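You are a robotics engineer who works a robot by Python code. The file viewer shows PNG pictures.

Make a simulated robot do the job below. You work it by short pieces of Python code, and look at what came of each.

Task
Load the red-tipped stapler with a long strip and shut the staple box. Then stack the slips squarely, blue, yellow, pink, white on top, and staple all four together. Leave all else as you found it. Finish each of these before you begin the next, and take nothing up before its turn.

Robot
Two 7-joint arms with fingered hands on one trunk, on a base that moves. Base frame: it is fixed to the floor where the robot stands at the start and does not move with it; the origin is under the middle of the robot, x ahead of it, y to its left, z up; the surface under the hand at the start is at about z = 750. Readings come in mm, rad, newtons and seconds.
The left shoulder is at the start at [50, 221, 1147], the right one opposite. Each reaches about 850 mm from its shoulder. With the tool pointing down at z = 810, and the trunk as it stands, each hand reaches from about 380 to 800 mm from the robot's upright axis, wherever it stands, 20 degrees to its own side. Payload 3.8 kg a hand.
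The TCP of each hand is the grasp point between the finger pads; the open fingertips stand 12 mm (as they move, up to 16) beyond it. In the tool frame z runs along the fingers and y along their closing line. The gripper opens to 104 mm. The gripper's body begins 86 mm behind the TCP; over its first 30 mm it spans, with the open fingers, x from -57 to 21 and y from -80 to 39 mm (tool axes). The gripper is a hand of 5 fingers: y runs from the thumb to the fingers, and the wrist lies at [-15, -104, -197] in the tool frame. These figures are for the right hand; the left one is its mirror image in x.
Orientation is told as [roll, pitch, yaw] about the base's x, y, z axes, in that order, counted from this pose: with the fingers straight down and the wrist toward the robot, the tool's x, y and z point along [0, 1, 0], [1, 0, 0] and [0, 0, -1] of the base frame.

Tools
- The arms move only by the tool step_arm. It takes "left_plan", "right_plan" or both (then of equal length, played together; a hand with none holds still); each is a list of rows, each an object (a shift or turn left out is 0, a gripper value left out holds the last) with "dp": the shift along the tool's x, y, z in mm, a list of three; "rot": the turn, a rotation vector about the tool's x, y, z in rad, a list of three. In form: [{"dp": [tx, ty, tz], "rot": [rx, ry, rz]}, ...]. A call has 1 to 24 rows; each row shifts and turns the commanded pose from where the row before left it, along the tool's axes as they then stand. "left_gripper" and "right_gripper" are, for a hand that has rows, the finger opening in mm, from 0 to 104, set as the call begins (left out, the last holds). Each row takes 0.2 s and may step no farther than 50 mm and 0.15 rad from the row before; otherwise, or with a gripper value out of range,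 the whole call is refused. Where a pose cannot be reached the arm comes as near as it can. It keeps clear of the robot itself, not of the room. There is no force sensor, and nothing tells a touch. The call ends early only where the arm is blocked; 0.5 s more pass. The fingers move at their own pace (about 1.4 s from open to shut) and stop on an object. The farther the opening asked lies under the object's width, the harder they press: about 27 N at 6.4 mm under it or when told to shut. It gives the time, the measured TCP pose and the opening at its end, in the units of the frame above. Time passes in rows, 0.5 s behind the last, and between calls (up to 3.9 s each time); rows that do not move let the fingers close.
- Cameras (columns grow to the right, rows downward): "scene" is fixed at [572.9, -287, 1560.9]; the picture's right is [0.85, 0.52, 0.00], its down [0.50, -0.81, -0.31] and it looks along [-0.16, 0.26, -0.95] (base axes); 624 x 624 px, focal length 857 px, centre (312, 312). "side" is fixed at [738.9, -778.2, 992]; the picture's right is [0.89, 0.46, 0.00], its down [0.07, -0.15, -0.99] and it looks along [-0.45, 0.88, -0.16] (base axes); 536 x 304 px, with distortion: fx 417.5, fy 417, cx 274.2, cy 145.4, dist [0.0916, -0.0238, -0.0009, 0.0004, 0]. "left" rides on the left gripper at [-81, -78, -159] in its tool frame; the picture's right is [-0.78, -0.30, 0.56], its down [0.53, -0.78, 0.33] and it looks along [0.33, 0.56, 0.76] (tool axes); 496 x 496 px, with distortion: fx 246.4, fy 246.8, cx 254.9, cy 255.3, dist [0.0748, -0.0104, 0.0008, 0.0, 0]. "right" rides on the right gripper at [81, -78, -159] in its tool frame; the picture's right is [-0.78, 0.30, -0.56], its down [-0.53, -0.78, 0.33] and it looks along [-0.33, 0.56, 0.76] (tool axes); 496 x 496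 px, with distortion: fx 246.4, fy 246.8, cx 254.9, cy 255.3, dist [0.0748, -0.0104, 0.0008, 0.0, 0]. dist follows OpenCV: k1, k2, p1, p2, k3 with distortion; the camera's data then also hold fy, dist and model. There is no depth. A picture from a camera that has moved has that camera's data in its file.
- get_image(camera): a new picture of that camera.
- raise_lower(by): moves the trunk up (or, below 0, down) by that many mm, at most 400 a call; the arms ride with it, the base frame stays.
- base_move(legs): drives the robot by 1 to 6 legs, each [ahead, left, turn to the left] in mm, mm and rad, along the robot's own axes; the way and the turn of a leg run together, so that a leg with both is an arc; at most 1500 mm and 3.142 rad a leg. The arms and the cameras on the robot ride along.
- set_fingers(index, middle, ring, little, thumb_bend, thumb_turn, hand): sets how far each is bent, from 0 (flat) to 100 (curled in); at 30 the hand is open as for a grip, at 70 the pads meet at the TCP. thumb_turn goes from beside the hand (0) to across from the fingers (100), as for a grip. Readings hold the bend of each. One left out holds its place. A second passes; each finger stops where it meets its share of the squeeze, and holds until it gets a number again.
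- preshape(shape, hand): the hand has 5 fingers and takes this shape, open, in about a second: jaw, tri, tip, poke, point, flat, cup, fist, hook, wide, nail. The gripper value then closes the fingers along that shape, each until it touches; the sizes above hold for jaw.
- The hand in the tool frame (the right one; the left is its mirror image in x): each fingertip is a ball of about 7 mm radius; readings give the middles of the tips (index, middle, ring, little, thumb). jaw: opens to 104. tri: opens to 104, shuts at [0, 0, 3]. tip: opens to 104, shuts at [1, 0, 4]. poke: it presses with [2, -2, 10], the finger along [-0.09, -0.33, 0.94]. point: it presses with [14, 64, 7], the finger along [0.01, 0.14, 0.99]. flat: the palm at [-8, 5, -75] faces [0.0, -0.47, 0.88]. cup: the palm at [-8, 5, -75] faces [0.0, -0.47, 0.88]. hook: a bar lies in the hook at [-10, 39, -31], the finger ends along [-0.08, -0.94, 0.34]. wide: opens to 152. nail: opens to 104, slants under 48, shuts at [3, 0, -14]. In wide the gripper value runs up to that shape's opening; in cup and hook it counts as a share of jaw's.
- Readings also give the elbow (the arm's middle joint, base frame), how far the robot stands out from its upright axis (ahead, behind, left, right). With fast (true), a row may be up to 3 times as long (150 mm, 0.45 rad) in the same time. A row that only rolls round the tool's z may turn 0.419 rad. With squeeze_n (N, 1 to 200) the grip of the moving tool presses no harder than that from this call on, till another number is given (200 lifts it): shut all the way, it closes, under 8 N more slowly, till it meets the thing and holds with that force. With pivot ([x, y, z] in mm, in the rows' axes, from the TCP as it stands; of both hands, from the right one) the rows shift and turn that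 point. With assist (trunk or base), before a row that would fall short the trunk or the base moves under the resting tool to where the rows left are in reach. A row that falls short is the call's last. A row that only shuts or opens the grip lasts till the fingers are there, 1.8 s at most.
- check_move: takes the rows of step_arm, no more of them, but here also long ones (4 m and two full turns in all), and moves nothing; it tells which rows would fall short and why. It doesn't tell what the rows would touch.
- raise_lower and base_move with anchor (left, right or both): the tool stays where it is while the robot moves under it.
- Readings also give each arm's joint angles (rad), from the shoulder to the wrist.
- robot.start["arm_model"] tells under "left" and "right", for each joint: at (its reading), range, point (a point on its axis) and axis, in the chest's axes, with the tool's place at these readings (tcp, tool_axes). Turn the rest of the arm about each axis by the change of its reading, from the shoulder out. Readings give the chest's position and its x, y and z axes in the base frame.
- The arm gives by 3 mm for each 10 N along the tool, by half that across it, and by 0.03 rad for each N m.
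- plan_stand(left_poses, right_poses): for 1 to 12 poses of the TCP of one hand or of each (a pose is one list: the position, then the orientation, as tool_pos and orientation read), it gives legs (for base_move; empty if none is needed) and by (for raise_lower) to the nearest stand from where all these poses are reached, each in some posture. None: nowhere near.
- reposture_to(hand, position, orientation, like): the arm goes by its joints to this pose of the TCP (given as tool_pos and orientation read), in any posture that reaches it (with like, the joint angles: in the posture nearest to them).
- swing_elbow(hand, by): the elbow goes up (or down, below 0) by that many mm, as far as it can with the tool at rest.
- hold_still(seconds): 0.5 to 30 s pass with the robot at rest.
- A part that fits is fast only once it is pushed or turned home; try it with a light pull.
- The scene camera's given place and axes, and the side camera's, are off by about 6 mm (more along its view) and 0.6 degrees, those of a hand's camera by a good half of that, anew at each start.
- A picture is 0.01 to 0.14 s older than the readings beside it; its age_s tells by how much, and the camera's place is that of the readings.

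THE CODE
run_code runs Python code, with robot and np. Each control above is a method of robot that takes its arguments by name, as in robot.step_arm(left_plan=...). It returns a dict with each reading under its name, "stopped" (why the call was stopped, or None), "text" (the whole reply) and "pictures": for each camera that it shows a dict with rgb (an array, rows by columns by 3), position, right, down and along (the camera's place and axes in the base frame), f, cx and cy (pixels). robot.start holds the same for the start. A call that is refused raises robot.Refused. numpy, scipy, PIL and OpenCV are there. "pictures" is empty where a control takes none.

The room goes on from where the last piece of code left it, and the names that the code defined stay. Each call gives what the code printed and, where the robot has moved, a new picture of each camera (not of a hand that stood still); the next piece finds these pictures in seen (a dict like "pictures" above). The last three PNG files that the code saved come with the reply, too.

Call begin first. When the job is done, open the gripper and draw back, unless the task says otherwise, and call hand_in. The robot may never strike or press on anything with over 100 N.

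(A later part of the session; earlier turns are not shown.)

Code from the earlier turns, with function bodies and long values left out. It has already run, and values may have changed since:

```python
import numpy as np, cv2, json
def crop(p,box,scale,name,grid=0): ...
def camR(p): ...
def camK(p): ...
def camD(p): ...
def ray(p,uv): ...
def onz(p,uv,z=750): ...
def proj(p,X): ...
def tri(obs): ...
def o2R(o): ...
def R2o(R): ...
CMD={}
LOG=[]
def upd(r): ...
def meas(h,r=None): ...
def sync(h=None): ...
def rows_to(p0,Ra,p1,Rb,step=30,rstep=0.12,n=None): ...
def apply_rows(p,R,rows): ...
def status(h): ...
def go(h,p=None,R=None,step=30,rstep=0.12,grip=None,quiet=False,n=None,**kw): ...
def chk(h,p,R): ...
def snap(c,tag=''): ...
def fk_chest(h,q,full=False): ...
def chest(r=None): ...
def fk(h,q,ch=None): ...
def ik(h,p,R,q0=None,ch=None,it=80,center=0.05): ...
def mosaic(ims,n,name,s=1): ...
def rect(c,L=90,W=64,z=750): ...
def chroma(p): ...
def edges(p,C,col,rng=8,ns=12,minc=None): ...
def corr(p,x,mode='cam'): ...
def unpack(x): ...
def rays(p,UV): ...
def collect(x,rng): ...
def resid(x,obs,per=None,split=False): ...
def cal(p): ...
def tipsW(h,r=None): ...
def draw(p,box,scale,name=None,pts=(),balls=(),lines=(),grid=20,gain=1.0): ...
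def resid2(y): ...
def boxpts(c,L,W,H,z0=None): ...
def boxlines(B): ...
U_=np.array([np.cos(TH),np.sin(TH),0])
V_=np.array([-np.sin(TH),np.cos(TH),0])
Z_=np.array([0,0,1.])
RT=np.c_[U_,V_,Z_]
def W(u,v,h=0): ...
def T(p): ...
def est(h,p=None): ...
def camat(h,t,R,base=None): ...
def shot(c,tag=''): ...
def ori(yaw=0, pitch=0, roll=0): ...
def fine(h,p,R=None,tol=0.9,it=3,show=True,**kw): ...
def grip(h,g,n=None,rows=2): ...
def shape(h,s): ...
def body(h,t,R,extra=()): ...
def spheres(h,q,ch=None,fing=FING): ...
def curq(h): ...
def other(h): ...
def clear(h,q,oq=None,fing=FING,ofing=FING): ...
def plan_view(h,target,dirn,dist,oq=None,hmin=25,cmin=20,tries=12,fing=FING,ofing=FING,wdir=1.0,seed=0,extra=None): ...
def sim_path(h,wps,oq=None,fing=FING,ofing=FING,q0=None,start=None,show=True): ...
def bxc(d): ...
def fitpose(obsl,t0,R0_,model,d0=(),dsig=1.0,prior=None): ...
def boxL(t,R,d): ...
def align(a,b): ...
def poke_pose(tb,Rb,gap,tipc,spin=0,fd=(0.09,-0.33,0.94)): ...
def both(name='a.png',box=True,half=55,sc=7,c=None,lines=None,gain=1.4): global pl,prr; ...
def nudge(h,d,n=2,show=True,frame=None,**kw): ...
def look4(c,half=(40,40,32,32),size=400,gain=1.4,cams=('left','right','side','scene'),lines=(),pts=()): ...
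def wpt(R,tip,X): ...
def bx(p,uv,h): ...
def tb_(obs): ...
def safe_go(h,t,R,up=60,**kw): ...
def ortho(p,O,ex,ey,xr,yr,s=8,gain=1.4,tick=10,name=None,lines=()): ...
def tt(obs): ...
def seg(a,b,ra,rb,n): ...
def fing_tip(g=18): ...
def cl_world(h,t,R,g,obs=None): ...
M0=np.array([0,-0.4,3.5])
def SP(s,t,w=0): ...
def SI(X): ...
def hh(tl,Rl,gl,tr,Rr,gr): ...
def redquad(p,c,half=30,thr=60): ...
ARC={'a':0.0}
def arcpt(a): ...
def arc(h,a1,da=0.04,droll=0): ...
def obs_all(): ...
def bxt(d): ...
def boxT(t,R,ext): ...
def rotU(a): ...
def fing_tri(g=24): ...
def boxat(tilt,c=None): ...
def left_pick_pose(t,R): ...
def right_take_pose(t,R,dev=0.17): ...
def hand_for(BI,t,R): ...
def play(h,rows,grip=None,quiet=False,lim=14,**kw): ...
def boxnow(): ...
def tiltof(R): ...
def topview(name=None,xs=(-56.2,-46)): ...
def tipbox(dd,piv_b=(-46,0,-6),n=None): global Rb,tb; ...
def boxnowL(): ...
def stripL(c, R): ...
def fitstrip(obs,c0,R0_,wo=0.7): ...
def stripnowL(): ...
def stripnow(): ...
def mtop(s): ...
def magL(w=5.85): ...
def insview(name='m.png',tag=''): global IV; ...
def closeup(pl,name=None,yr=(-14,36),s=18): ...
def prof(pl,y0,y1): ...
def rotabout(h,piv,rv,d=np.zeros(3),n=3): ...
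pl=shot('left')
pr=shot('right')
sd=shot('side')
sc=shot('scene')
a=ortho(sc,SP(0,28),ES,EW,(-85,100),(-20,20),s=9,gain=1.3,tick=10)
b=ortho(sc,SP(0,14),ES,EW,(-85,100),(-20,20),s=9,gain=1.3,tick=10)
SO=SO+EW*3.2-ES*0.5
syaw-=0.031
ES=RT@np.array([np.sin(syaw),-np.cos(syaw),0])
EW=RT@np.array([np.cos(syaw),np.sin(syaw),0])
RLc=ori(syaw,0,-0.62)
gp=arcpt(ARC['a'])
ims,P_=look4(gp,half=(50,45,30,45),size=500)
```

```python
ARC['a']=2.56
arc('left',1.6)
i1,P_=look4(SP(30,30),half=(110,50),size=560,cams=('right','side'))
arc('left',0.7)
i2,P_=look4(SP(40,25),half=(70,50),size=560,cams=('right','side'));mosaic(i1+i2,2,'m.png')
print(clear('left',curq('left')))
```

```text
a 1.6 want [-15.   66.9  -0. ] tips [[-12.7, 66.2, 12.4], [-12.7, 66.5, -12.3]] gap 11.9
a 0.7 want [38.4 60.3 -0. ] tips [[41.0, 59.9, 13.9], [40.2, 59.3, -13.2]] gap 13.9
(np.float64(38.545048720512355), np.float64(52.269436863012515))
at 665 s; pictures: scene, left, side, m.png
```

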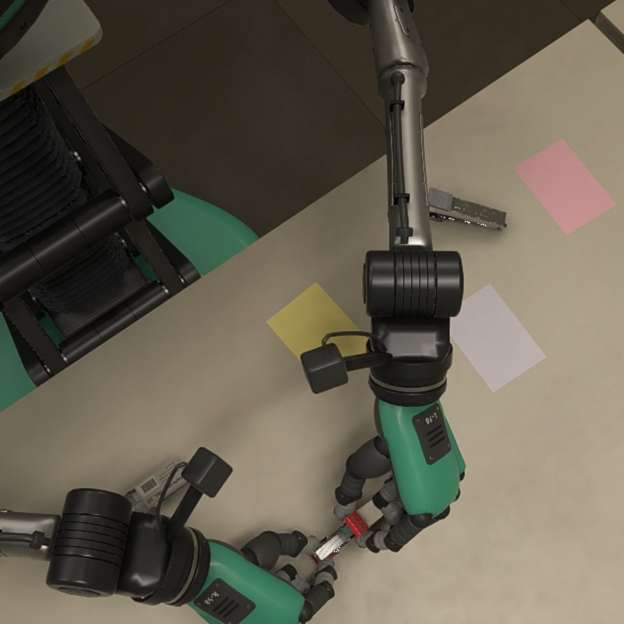

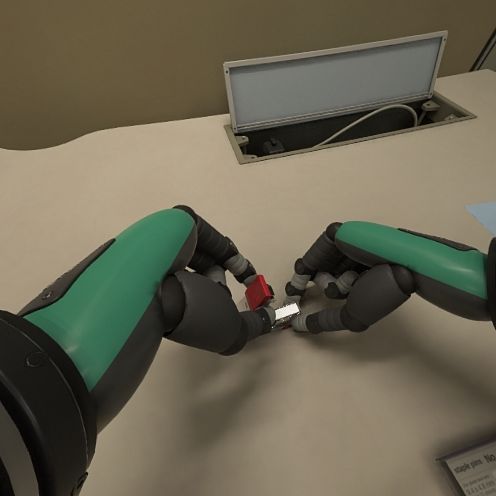

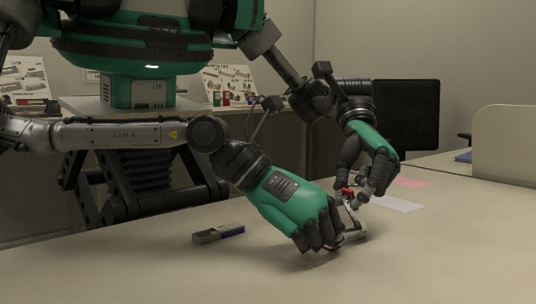

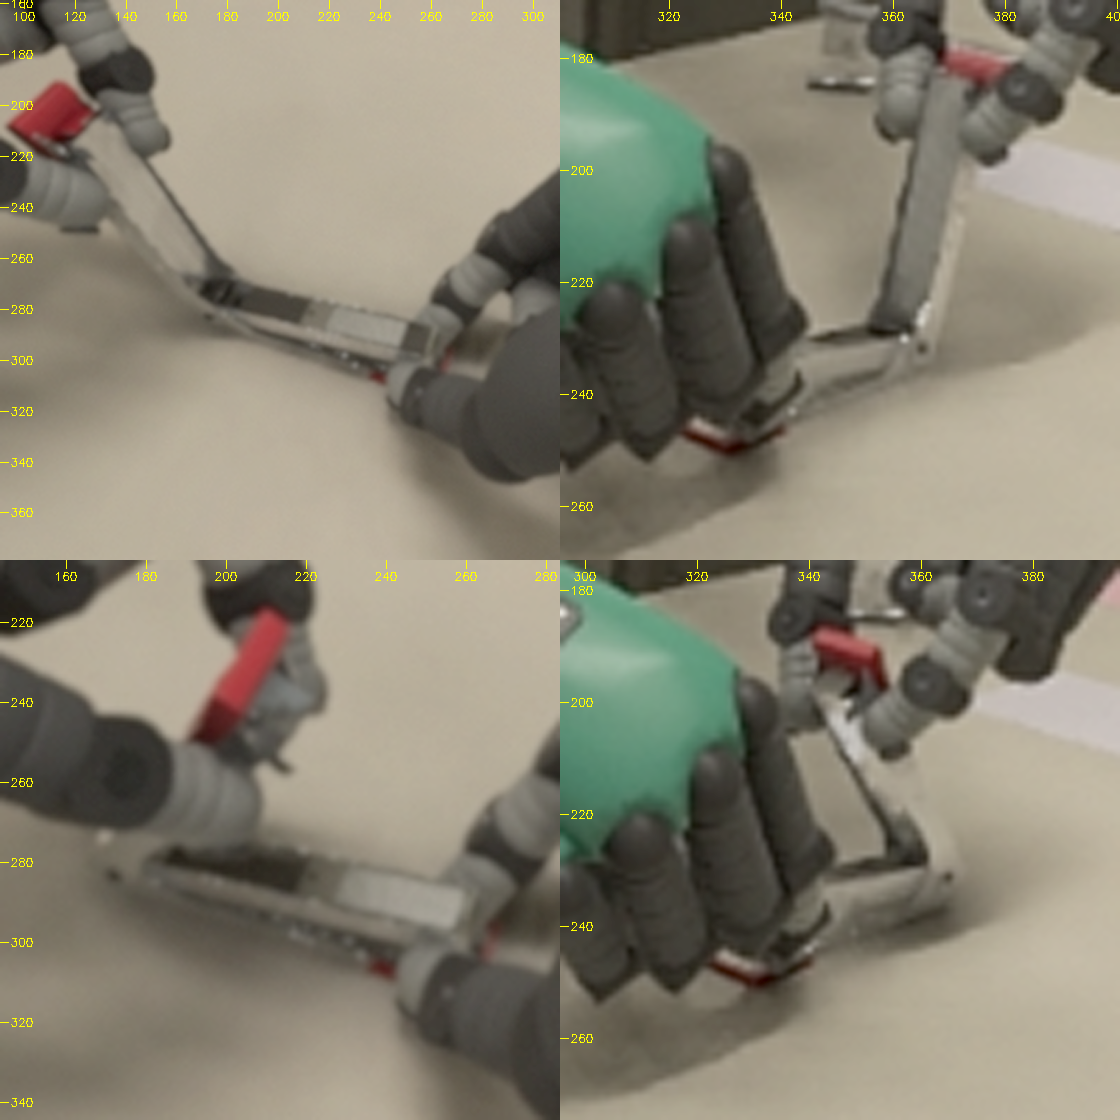

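```python
arc('left',0.25)
i1,P_=look4(SP(60,22),half=(60,50,36),size=560,cams=('left','right','side'))
arc('left',0.08,da=0.03)
i2,P_=look4(SP(60,22),half=(60,50,36),size=560,cams=('left','right','side'));mosaic(i1+i2,3,'m.png')
print(clear('left',curq('left')));status('left')
```

```text
a 0.25 want [57.7 40.5  0. ] tips [[58.5, 40.9, 12.4], [57.8, 40.3, -13.0]] gap 13.8
a 0.08 want [62.4 31.1 -0. ] tips [[62.9, 31.6, 13.0], [62.7, 31.4, -13.2]] gap 13.9
(np.float64(1.8644097145088416), np.float64(22.546759210622554))
left t 669.2 pos [ 566.1 -233.9  783. ] ori [-0.619 -0.002 -0.376] err [ 1.336  1.563 -0.511] [ 0.    -0.002  0.004] gap 13.9 q [ 0.5   0.55 -0.65  1.74  0.64 -0.84  0.88] stop None
at 669 s; pictures: scene, left, side, m.png
```

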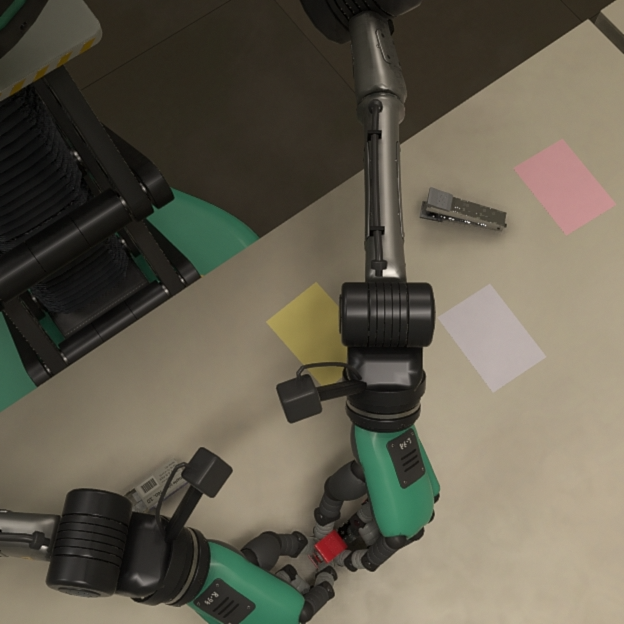

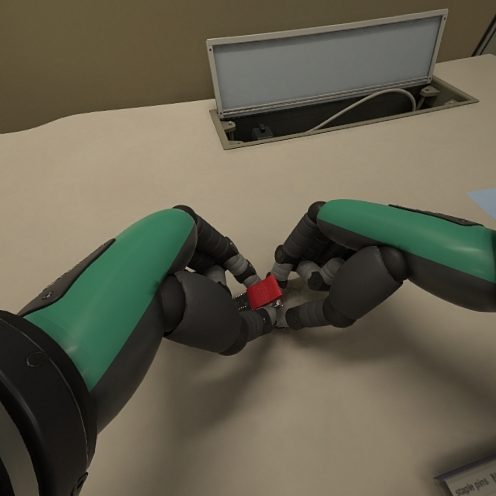

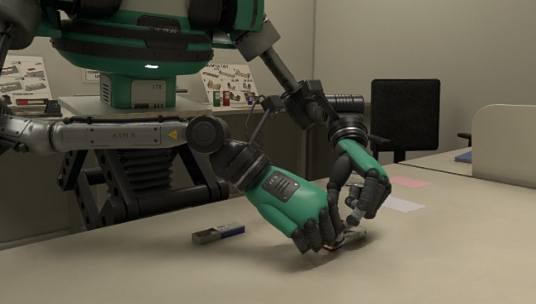

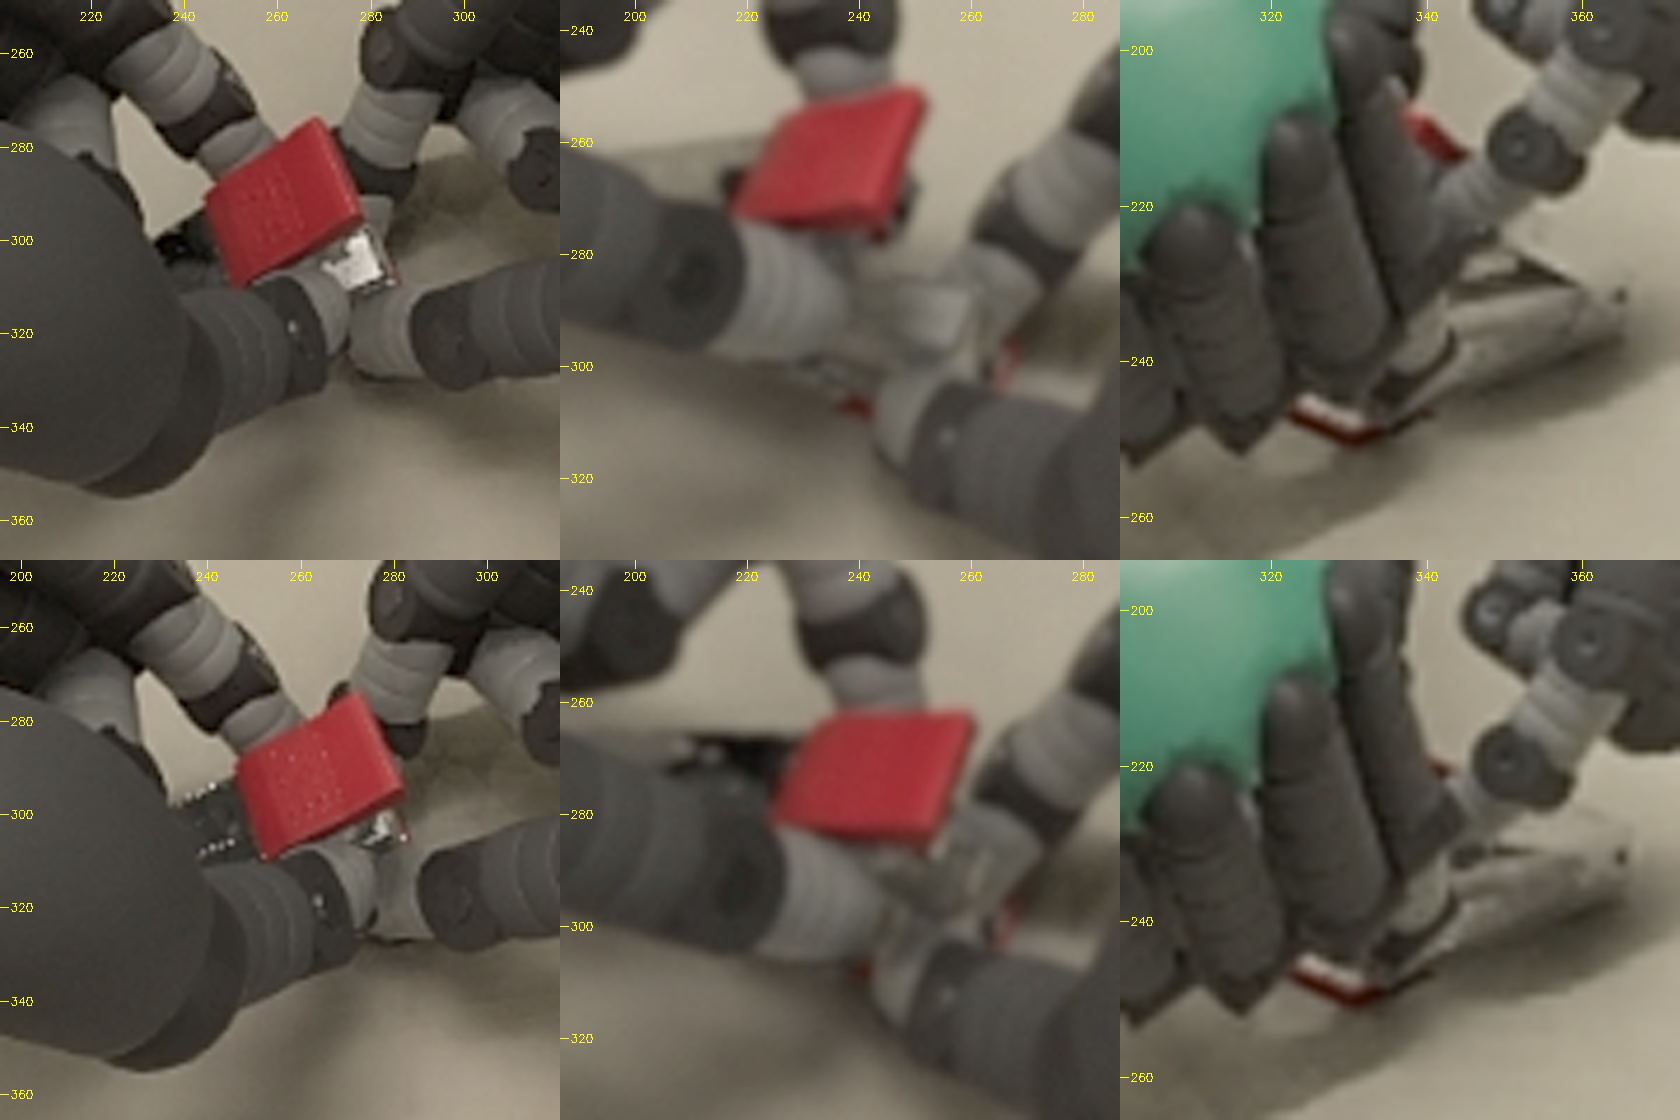

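```python
ims=[]
for a in(0.02,-0.02,-0.05):
    arc('left',a,da=0.02);t,_=est('left');print('lag',(RT.T@(t-CMD['left'][0])).round(1),'right',(RT.T@(est('right')[0]-CMD['right'][0])).round(1))
    i1,P_=look4(SP(66,22),half=(40,40,30),size=420,cams=('left','right','side'));ims+=i1
mosaic(ims,3,'m.png')
```

```text
a 0.02 want [63.6 27.6  0. ] tips [[64.1, 28.0, 13.7], [63.7, 28.3, -13.4]] gap 14.0
lag [ 0.2  2.  -0. ] right [-0.2 -0.3 -0.5]
a -0.02 want [64.4 25.2 -0. ] tips [[65.8, 24.9, 14.1], [64.4, 25.0, -13.0]] gap 12.3
lag [ 0.6  1.  -0.7] right [-0.1 -0.4 -0.4]
a -0.05 want [64.8 23.4 -0. ] tips [[66.1, 24.8, 12.9], [64.3, 24.2, -12.9]] gap 11.3
lag [0.6 1.6 0.3] right [-0.1 -0.4 -0.5]
at 673 s; pictures: scene, left, side, m.png
```

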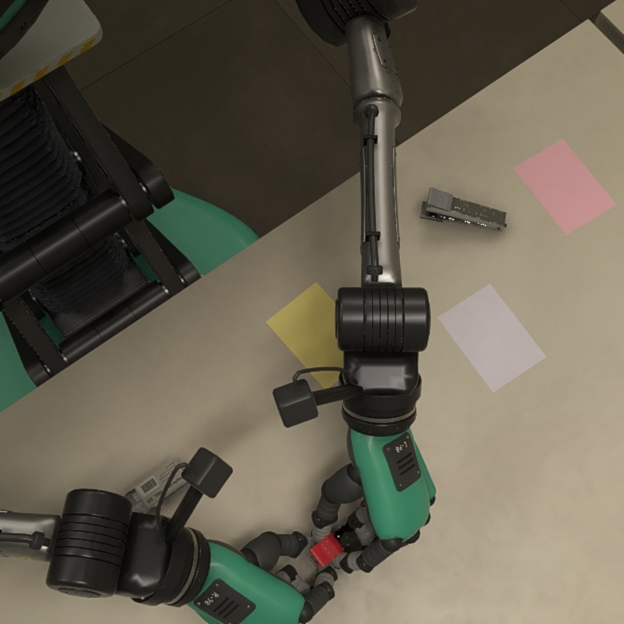

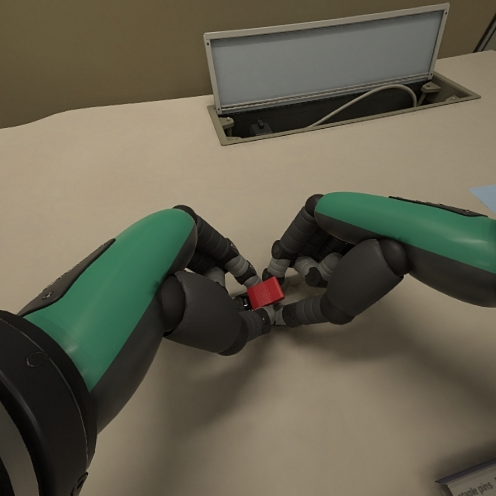

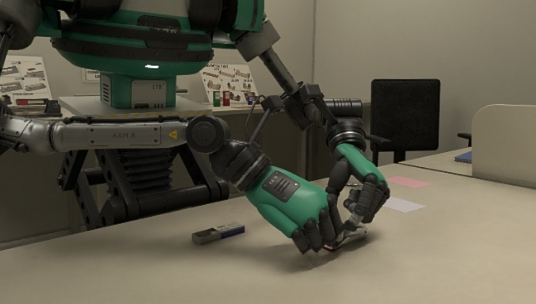

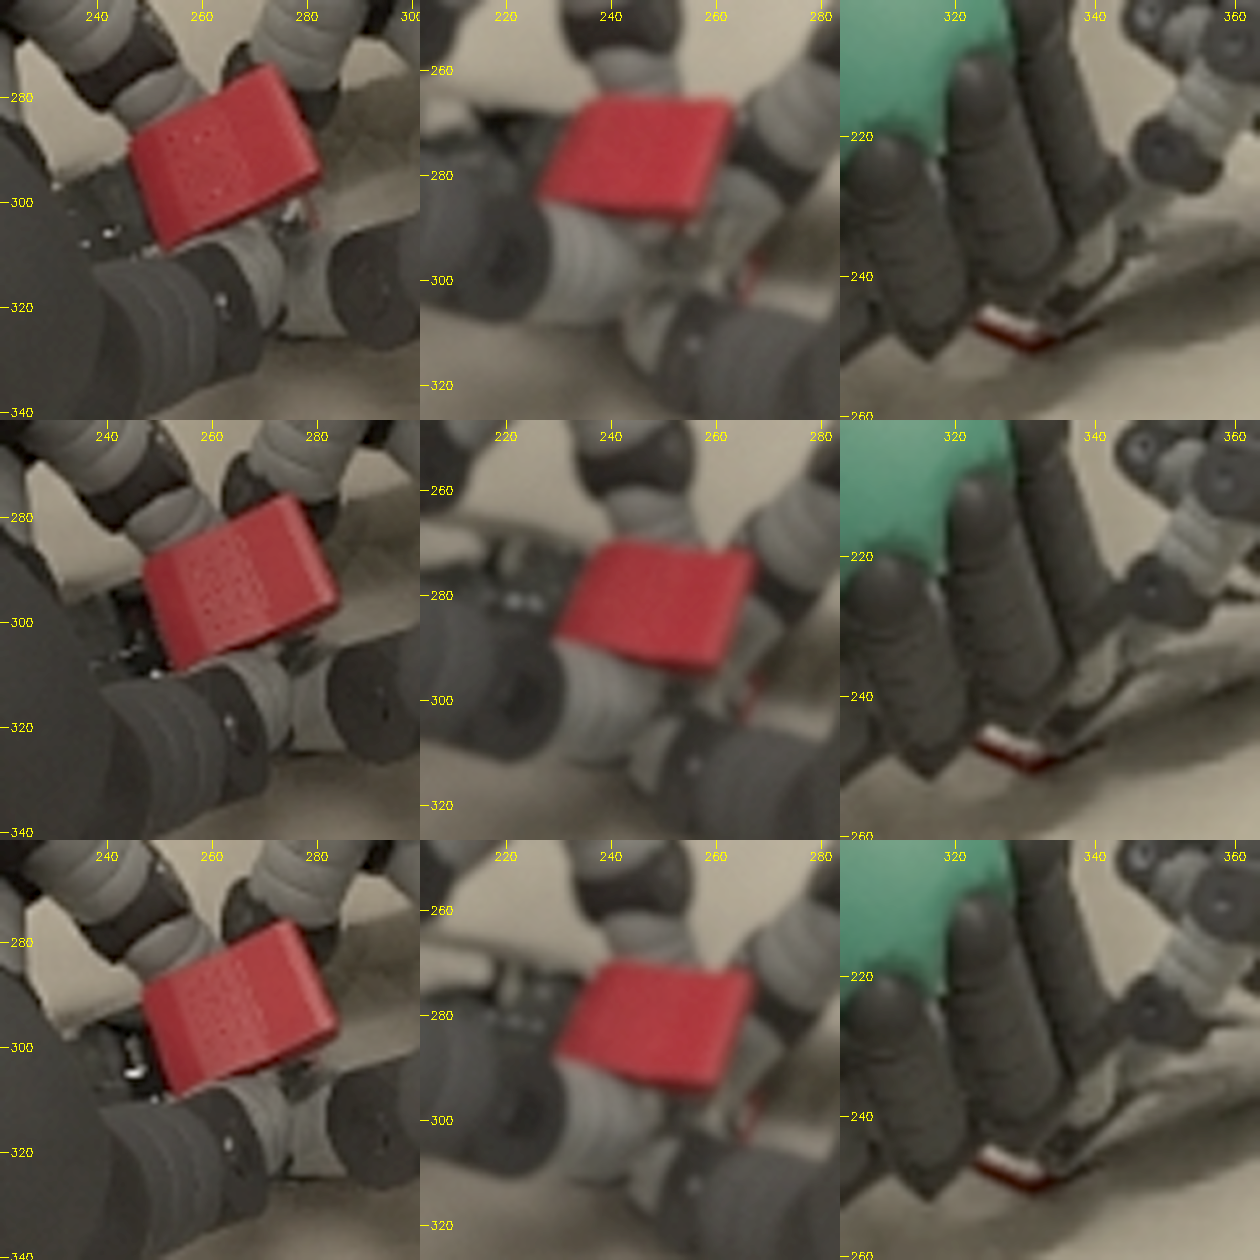

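```python
arc('left',-0.01,da=0.04)
grip('left',32,8,rows=6);grip('left',34,200,rows=1)
go('left',CMD['left'][0]+Z_*30-ES*25,quiet=True,step=10)
grip('right',30,12,rows=5);grip('right',33,200,rows=1)
go('right',CMD['right'][0]+Z_*25+ES*40,quiet=True,step=10)
go('left',CMD['left'][0]+Z_*30-ES*45,quiet=True,step=20)
sd=shot('side');sc=shot('scene')
print([ (p['id'],p['tag']) for p in LOG if p['cam']=='side' and 270<p['id']<330])
ims,P_=look4(SP(45,15),half=(70,60,36,55),size=560);mosaic(ims,2,'m.png')
```

```text
a -0.01 want [64.2 25.8  0. ] tips [[66.2, 24.9, 13.1], [64.5, 25.6, -13.9]] gap 11.3
left gap 28.8 tips [[-1.2, 23.1, 4.6], [8.3, -4.3, -47.8], [25.6, -6.4, -55.9], [35.9, -7.7, -61.2], [-1.0, -24.4, 3.7]] bend [57.0, 93.0, 95.0, 96.0, 59.0, 100.0]
left gap 30.2 tips [[-1.4, 24.7, 4.5], [8.3, -4.3, -47.8], [25.6, -6.4, -55.9], [35.9, -7.7, -61.2], [-1.0, -24.4, 3.7]] bend [56.0, 93.0, 95.0, 96.0, 59.0, 100.0]
right gap 29.3 tips [[0.2, 23.8, 3.6], [-7.6, -4.1, -47.7], [-25.8, -6.6, -55.6], [-36.2, -8.3, -62.2], [1.1, -26.7, 4.3]] bend [56.0, 93.0, 95.0, 96.0, 58.0, 100.0]
right gap 35.4 tips [[0.2, 23.8, 3.6], [-8.2, -4.5, -47.3], [-24.4, -7.2, -54.8], [-36.1, -8.0, -60.6], [1.0, -27.3, 3.0]] bend [56.0, 93.0, 95.0, 96.0, 56.0, 100.0]
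[(271, ''), (275, ''), (284, ''), (288, ''), (292, ''), (297, ''), (300, ''), (304, ''), (312, ''), (316, ''), (322, '')]
at 689 s; pictures: scene, right, left, side, m.png
```

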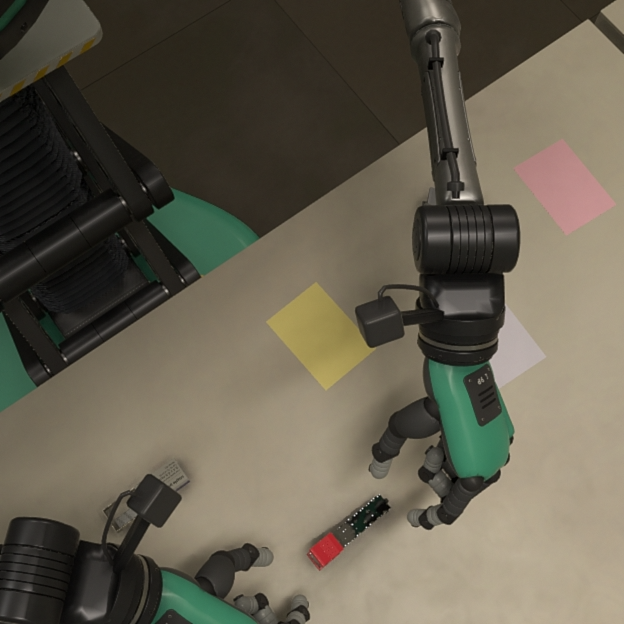

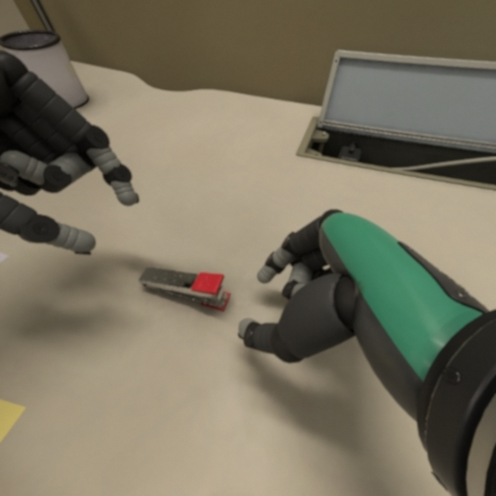

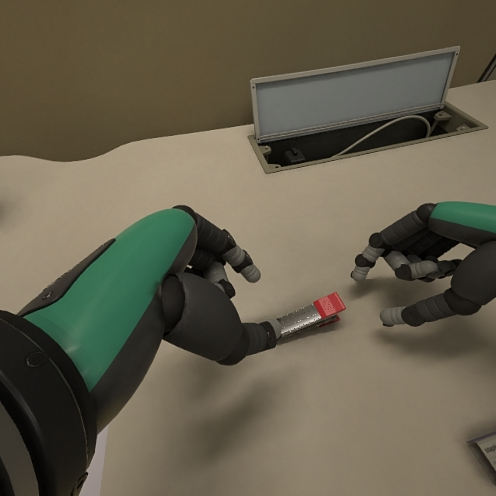

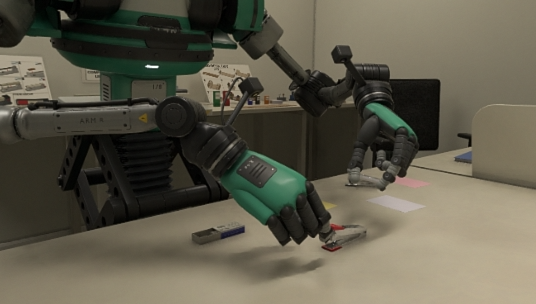

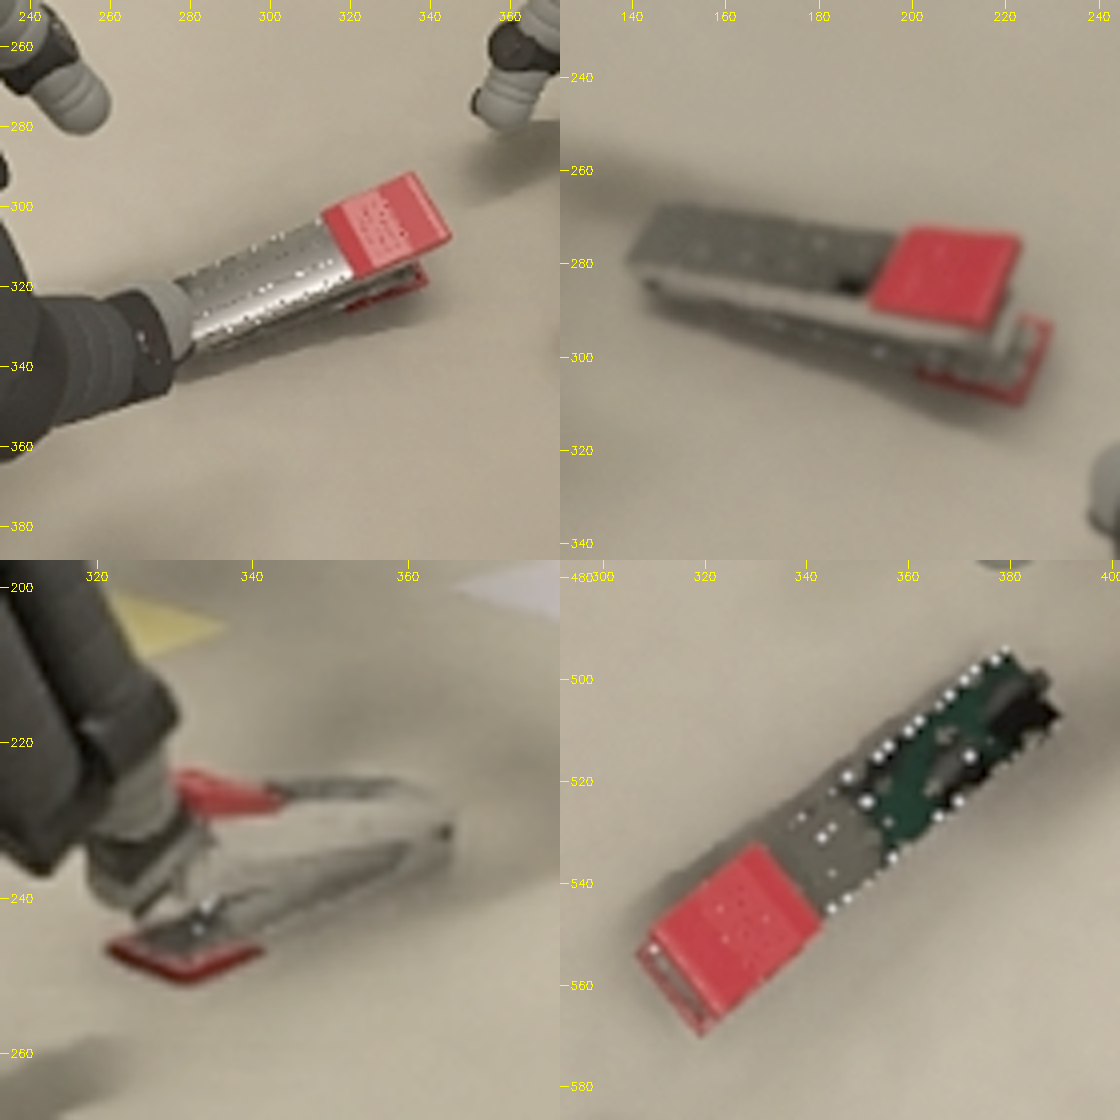

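```python
go('right',W(560,-170,110),ori(0,0,0.4),quiet=True,step=25)
sd=shot('side')
ims=[]
for p in [LOG[297],LOG[300],LOG[304],sd]:
    ims.append(draw(p,(310,210,380,260),10,gain=1.4,grid=10))
mosaic(ims,2,'m.png')
```

```text
at 690 s; pictures: scene, right, side, m.png
```

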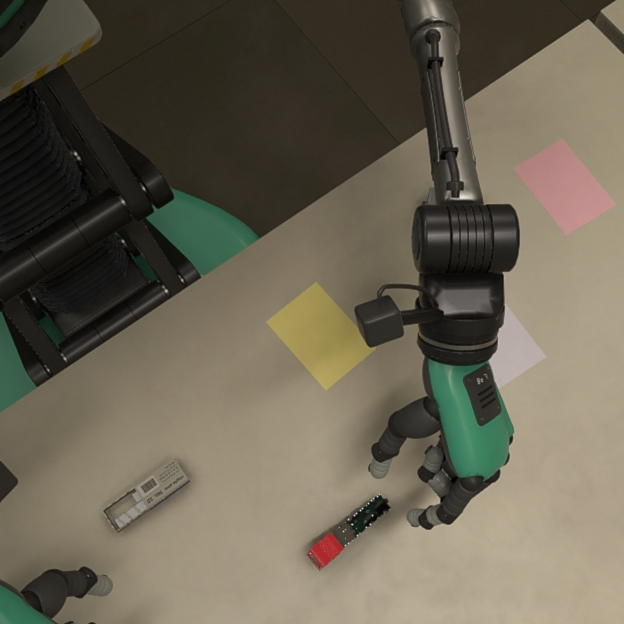

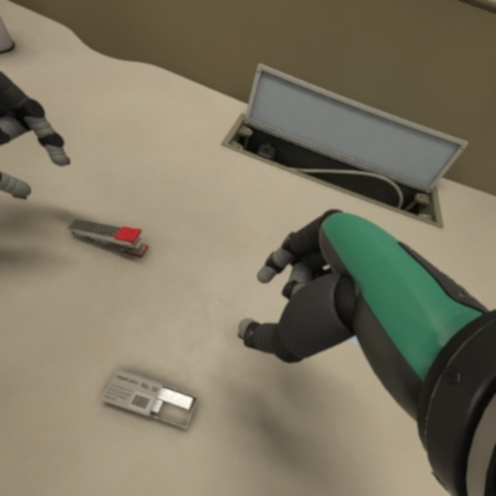

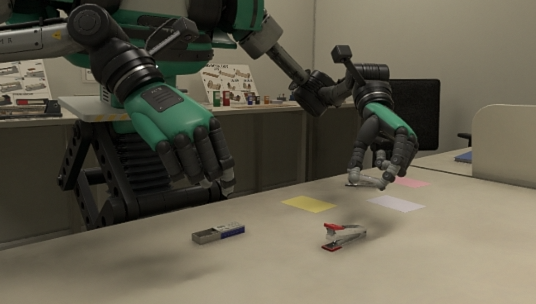

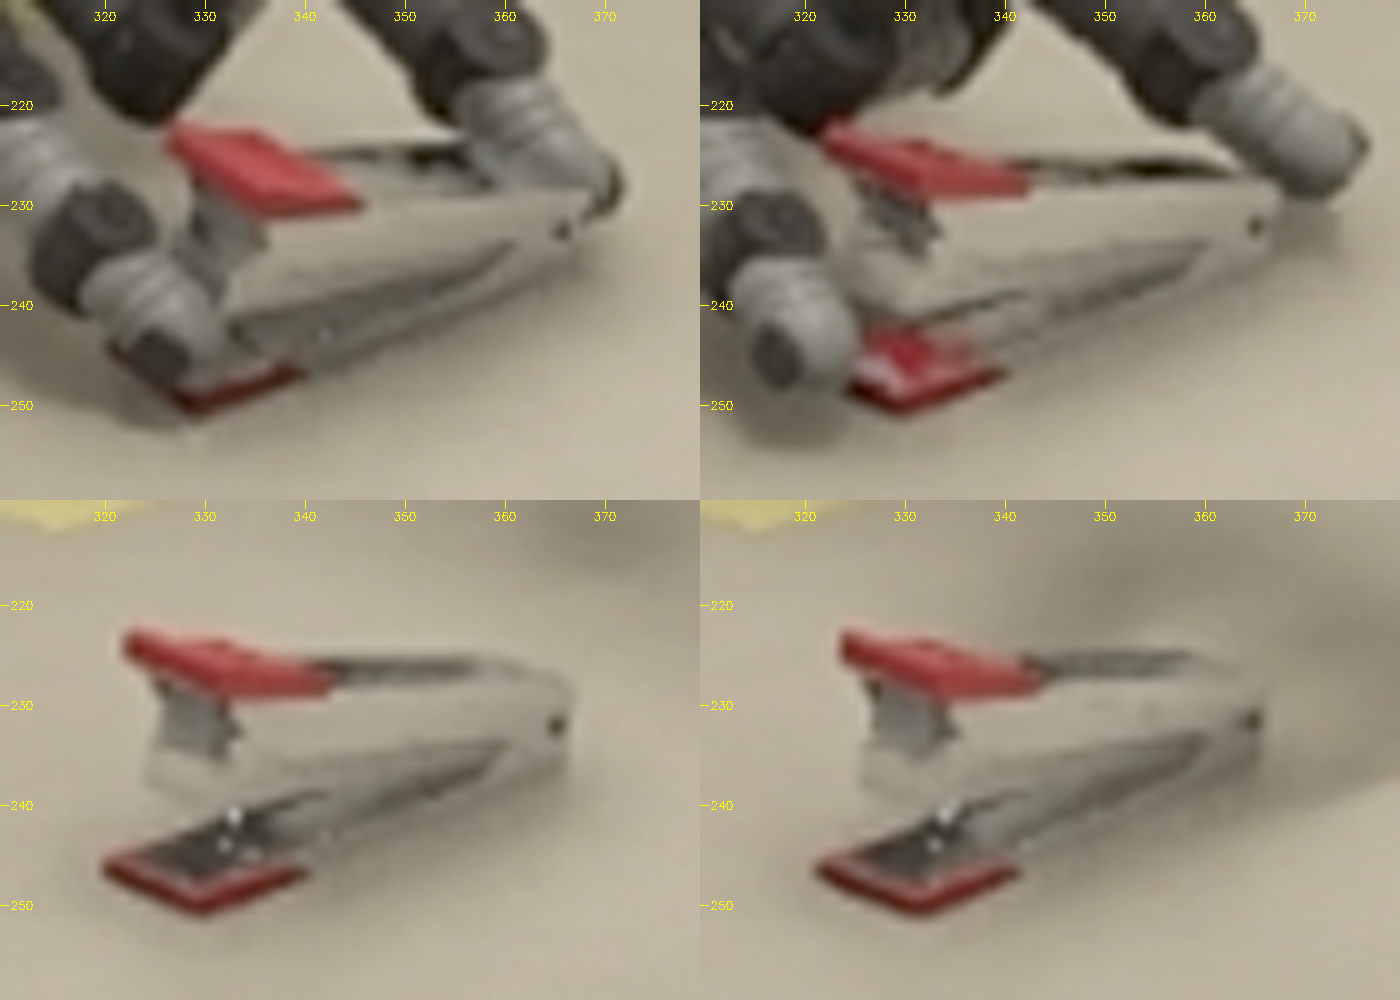

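```python
sc=shot('scene')
a=ortho(sc,W(474,-94,11),-V_,U_,(-35,70),(-25,25),s=10,gain=1.2,tick=10)
ims=[a]
cands=[]
for p in LOG[:150]:
    if p['cam'] in('left','right'):
        q=cal(p);c=(W(791,-12,10)-q['position'])@camR(q)
        if c[2]>50 and abs(c[0]/c[2])<0.8 and abs(c[1]/c[2])<0.8: cands.append((round(float(np.linalg.norm(c))),p['id'],p['cam']))
print(cands)
mosaic(ims,1,'m.png')
```

```text
[(523, 3, 'right'), (377, 4, 'left'), (311, 5, 'left'), (416, 7, 'right'), (242, 8, 'right'), (459, 21, 'right'), (481, 22, 'right'), (481, 23, 'right'), (461, 24, 'right'), (459, 25, 'right'), (502, 26, 'right'), (490, 29, 'right'), (490, 31, 'right'), (490, 33, 'right'), (490, 35, 'right'), (490, 37, 'right'), (490, 39, 'right'), (490, 41, 'right'), (490, 43, 'right'), (490, 45, 'right'), (490, 47, 'right'), (490, 49, 'right'), (490, 51, 'right'), (530, 52, 'left'), (356, 56, 'right'), (249, 57, 'right'), (249, 58, 'right'), (247, 59, 'right'), (247, 60, 'right'), (247, 61, 'right'), (237, 65, 'right'), (232, 66, 'right'), (233, 67, 'right'), (234, 68, 'right'), (234, 69, 'right'), (214, 70, 'right'), (214, 71, 'right'), (200, 72, 'right'), (202, 73, 'right'), (202, 74, 'right'), (203, 76, 'right'), (234, 78, 'right'), (411, 82, 'right'), (412, 83, 'right'), (410, 84, 'right'), (410, 85, 'right'), (410, 86, 'right'), (428, 87, 'left'), (425, 88, 'left'), (425, 89, 'left'), (428, 90, 'left'), (428, 91, 'left'), (410, 92, 'right'), (428, 93, 'left'), (427, 94, 'left'), (427, 95, 'left'), (425, 96, 'left'), (425, 97, 'left'), (426, 98, 'left'), (426, 99, 'left'), (425, 100, 'left'), (425, 101, 'left'), (421, 102, 'left'), (421, 103, 'left'), (420, 104, 'left'), (420, 105, 'left'), (420, 106, 'left'), (420, 107, 'left'), (418, 108, 'left'), (418, 109, 'left'), (418, 110,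 'left'), (418, 111, 'left'), (418, 112, 'left'), (418, 113, 'left'), (417, 114, 'left'), (417, 115, 'left'), (417, 116, 'left'), (417, 117, 'left'), (410, 118, 'right'), (417, 119, 'left'), (416, 120, 'left'), (416, 121, 'left'), (410, 122, 'right'), (416, 123, 'left'), (415, 124, 'left'), (415, 125, 'left'), (410, 126, 'right'), (415, 129, 'left'), (412, 130, 'left'), (412, 131, 'left'), (410, 132, 'right'), (412, 135, 'left'), (413, 136, 'left'), (413, 137, 'left'), (410, 138, 'right'), (413, 141, 'left'), (413, 142, 'left'), (413, 143, 'left'), (410, 144, 'right'), (413, 147, 'left'), (412, 148, 'left'), (412, 149, 'left')]
at 690 s; pictures: m.png
```

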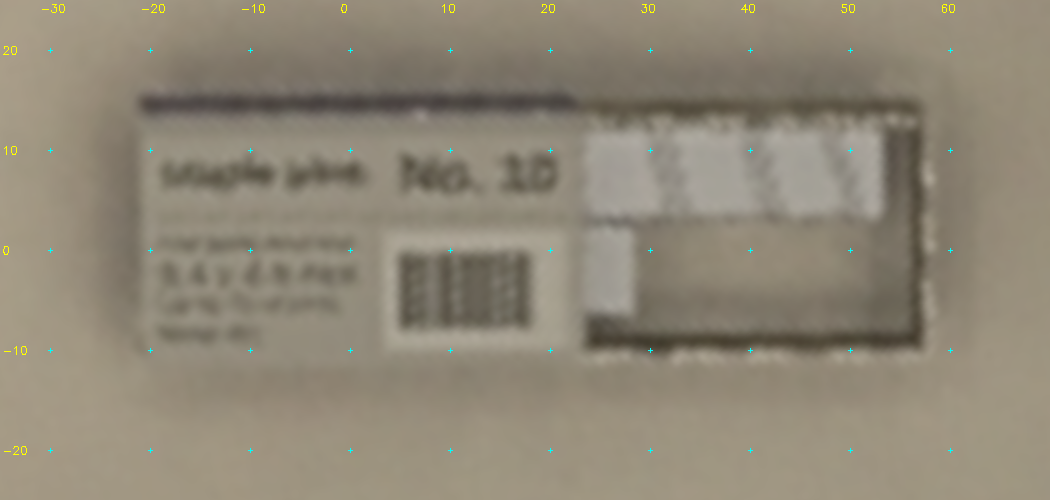

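```python
BC=W(475.2,-95.2,5.75)
ims=[]
for p in LOG[490:]:
    if p['cam']=='left':
        q=cal(p);c=(BC-V_*30-q['position'])@camR(q)
        if c[2]>50 and abs(c[0]/c[2])<0.85 and abs(c[1]/c[2])<0.85 and np.linalg.norm(c)<235: ims.append((round(float(np.linalg.norm(c))),p['id'],T(q['position']).round().tolist()))
print(ims)
sel=[i[1] for i in ims]
out=[]
for i in [sel[0],sel[len(sel)//3],sel[len(sel)//2],sel[-3],sel[-2],sel[-1]]:
    im=ortho(cal(LOG[i]),W(474,-94,5.3),-V_,U_,(10,65),(-14,18),s=13,gain=1.6,tick=10);cv2.putText(im,str(i),(300,30),0,0.7,(255,255,0),2);out.append(im)
mosaic(out,2,'m.png')
```

```text
[(205, 514, [398.0, -197.0, 182.0]), (203, 515, [396.0, -190.0, 181.0]), (205, 516, [396.0, -193.0, 183.0]), (204, 517, [397.0, -190.0, 182.0]), (204, 518, [397.0, -190.0, 182.0]), (204, 519, [397.0, -190.0, 182.0]), (204, 523, [397.0, -190.0, 182.0]), (204, 527, [397.0, -190.0, 182.0]), (204, 528, [397.0, -190.0, 182.0]), (204, 529, [397.0, -190.0, 182.0]), (196, 530, [397.0, -191.0, 173.0]), (195, 531, [394.0, -190.0, 171.0]), (207, 541, [511.0, 10.0, 159.0]), (207, 542, [511.0, 10.0, 159.0]), (207, 543, [511.0, 10.0, 159.0]), (204, 547, [511.0, 10.0, 154.0]), (202, 548, [512.0, 10.0, 151.0]), (202, 549, [512.0, 10.0, 151.0]), (202, 551, [512.0, 10.0, 151.0]), (202, 552, [512.0, 10.0, 151.0]), (202, 554, [512.0, 10.0, 151.0]), (207, 555, [511.0, 10.0, 158.0]), (207, 556, [511.0, 10.0, 158.0]), (207, 557, [511.0, 10.0, 158.0]), (207, 559, [511.0, 10.0, 158.0]), (218, 560, [510.0, 10.0, 173.0]), (218, 561, [510.0, 10.0, 173.0]), (218, 563, [510.0, 10.0, 173.0]), (218, 564, [510.0, 10.0, 173.0]), (218, 565, [510.0, 10.0, 173.0]), (175, 566, [455.0, -150.0, 178.0]), (175, 567, [455.0, -150.0, 178.0])]
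at 690 s; pictures: m.png
```

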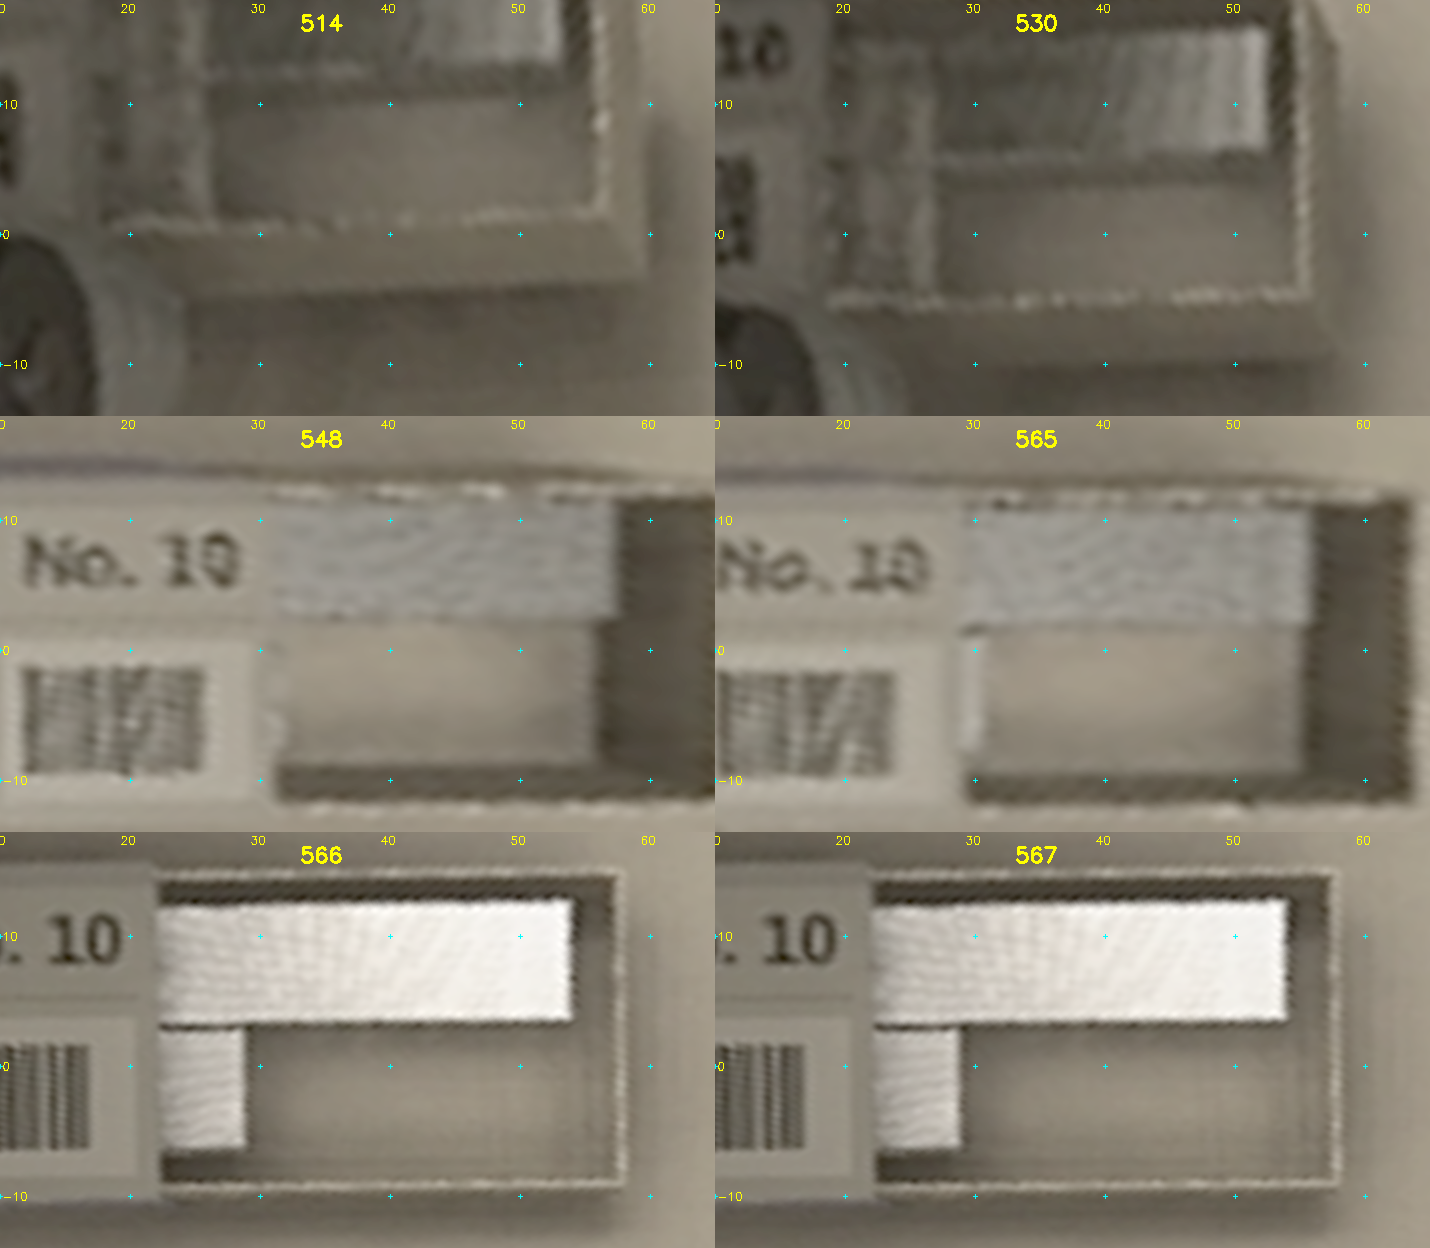

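```python
print([(p['id'],p['cam']) for p in LOG[466:490]])
ims=[]
for i in [470,473,475,478,479,480]:
    p=LOG[i];uv=proj(cal(p),W(570,-75,222))
    im=draw(p,(uv[0]-34,uv[1]-30,uv[0]+34,uv[1]+30),8,gain=2.0,grid=0);cv2.putText(im,str(i),(5,20),0,0.6,(255,255,0),2);ims.append(im)
mosaic(ims,3,'m.png')
ims=[]
for p in LOG[460:490]:
    if p['cam']=='scene':
        im=draw(p,(180,505,270,585),5,gain=1.6,grid=0);cv2.putText(im,str(p['id']),(5,20),0,0.6,(255,255,0),2);ims.append(im)
mosaic(ims,4,'m2.png')
```

```text
[(466, 'side'), (467, 'right'), (468, 'left'), (469, 'scene'), (470, 'left'), (471, 'side'), (472, 'right'), (473, 'left'), (474, 'scene'), (475, 'left'), (476, 'side'), (477, 'right'), (478, 'left'), (479, 'left'), (480, 'left'), (481, 'left'), (482, 'scene'), (483, 'right'), (484, 'side'), (485, 'scene'), (486, 'side'), (487, 'left'), (488, 'right'), (489, 'right')]
at 690 s; pictures: m.png, m2.png
```

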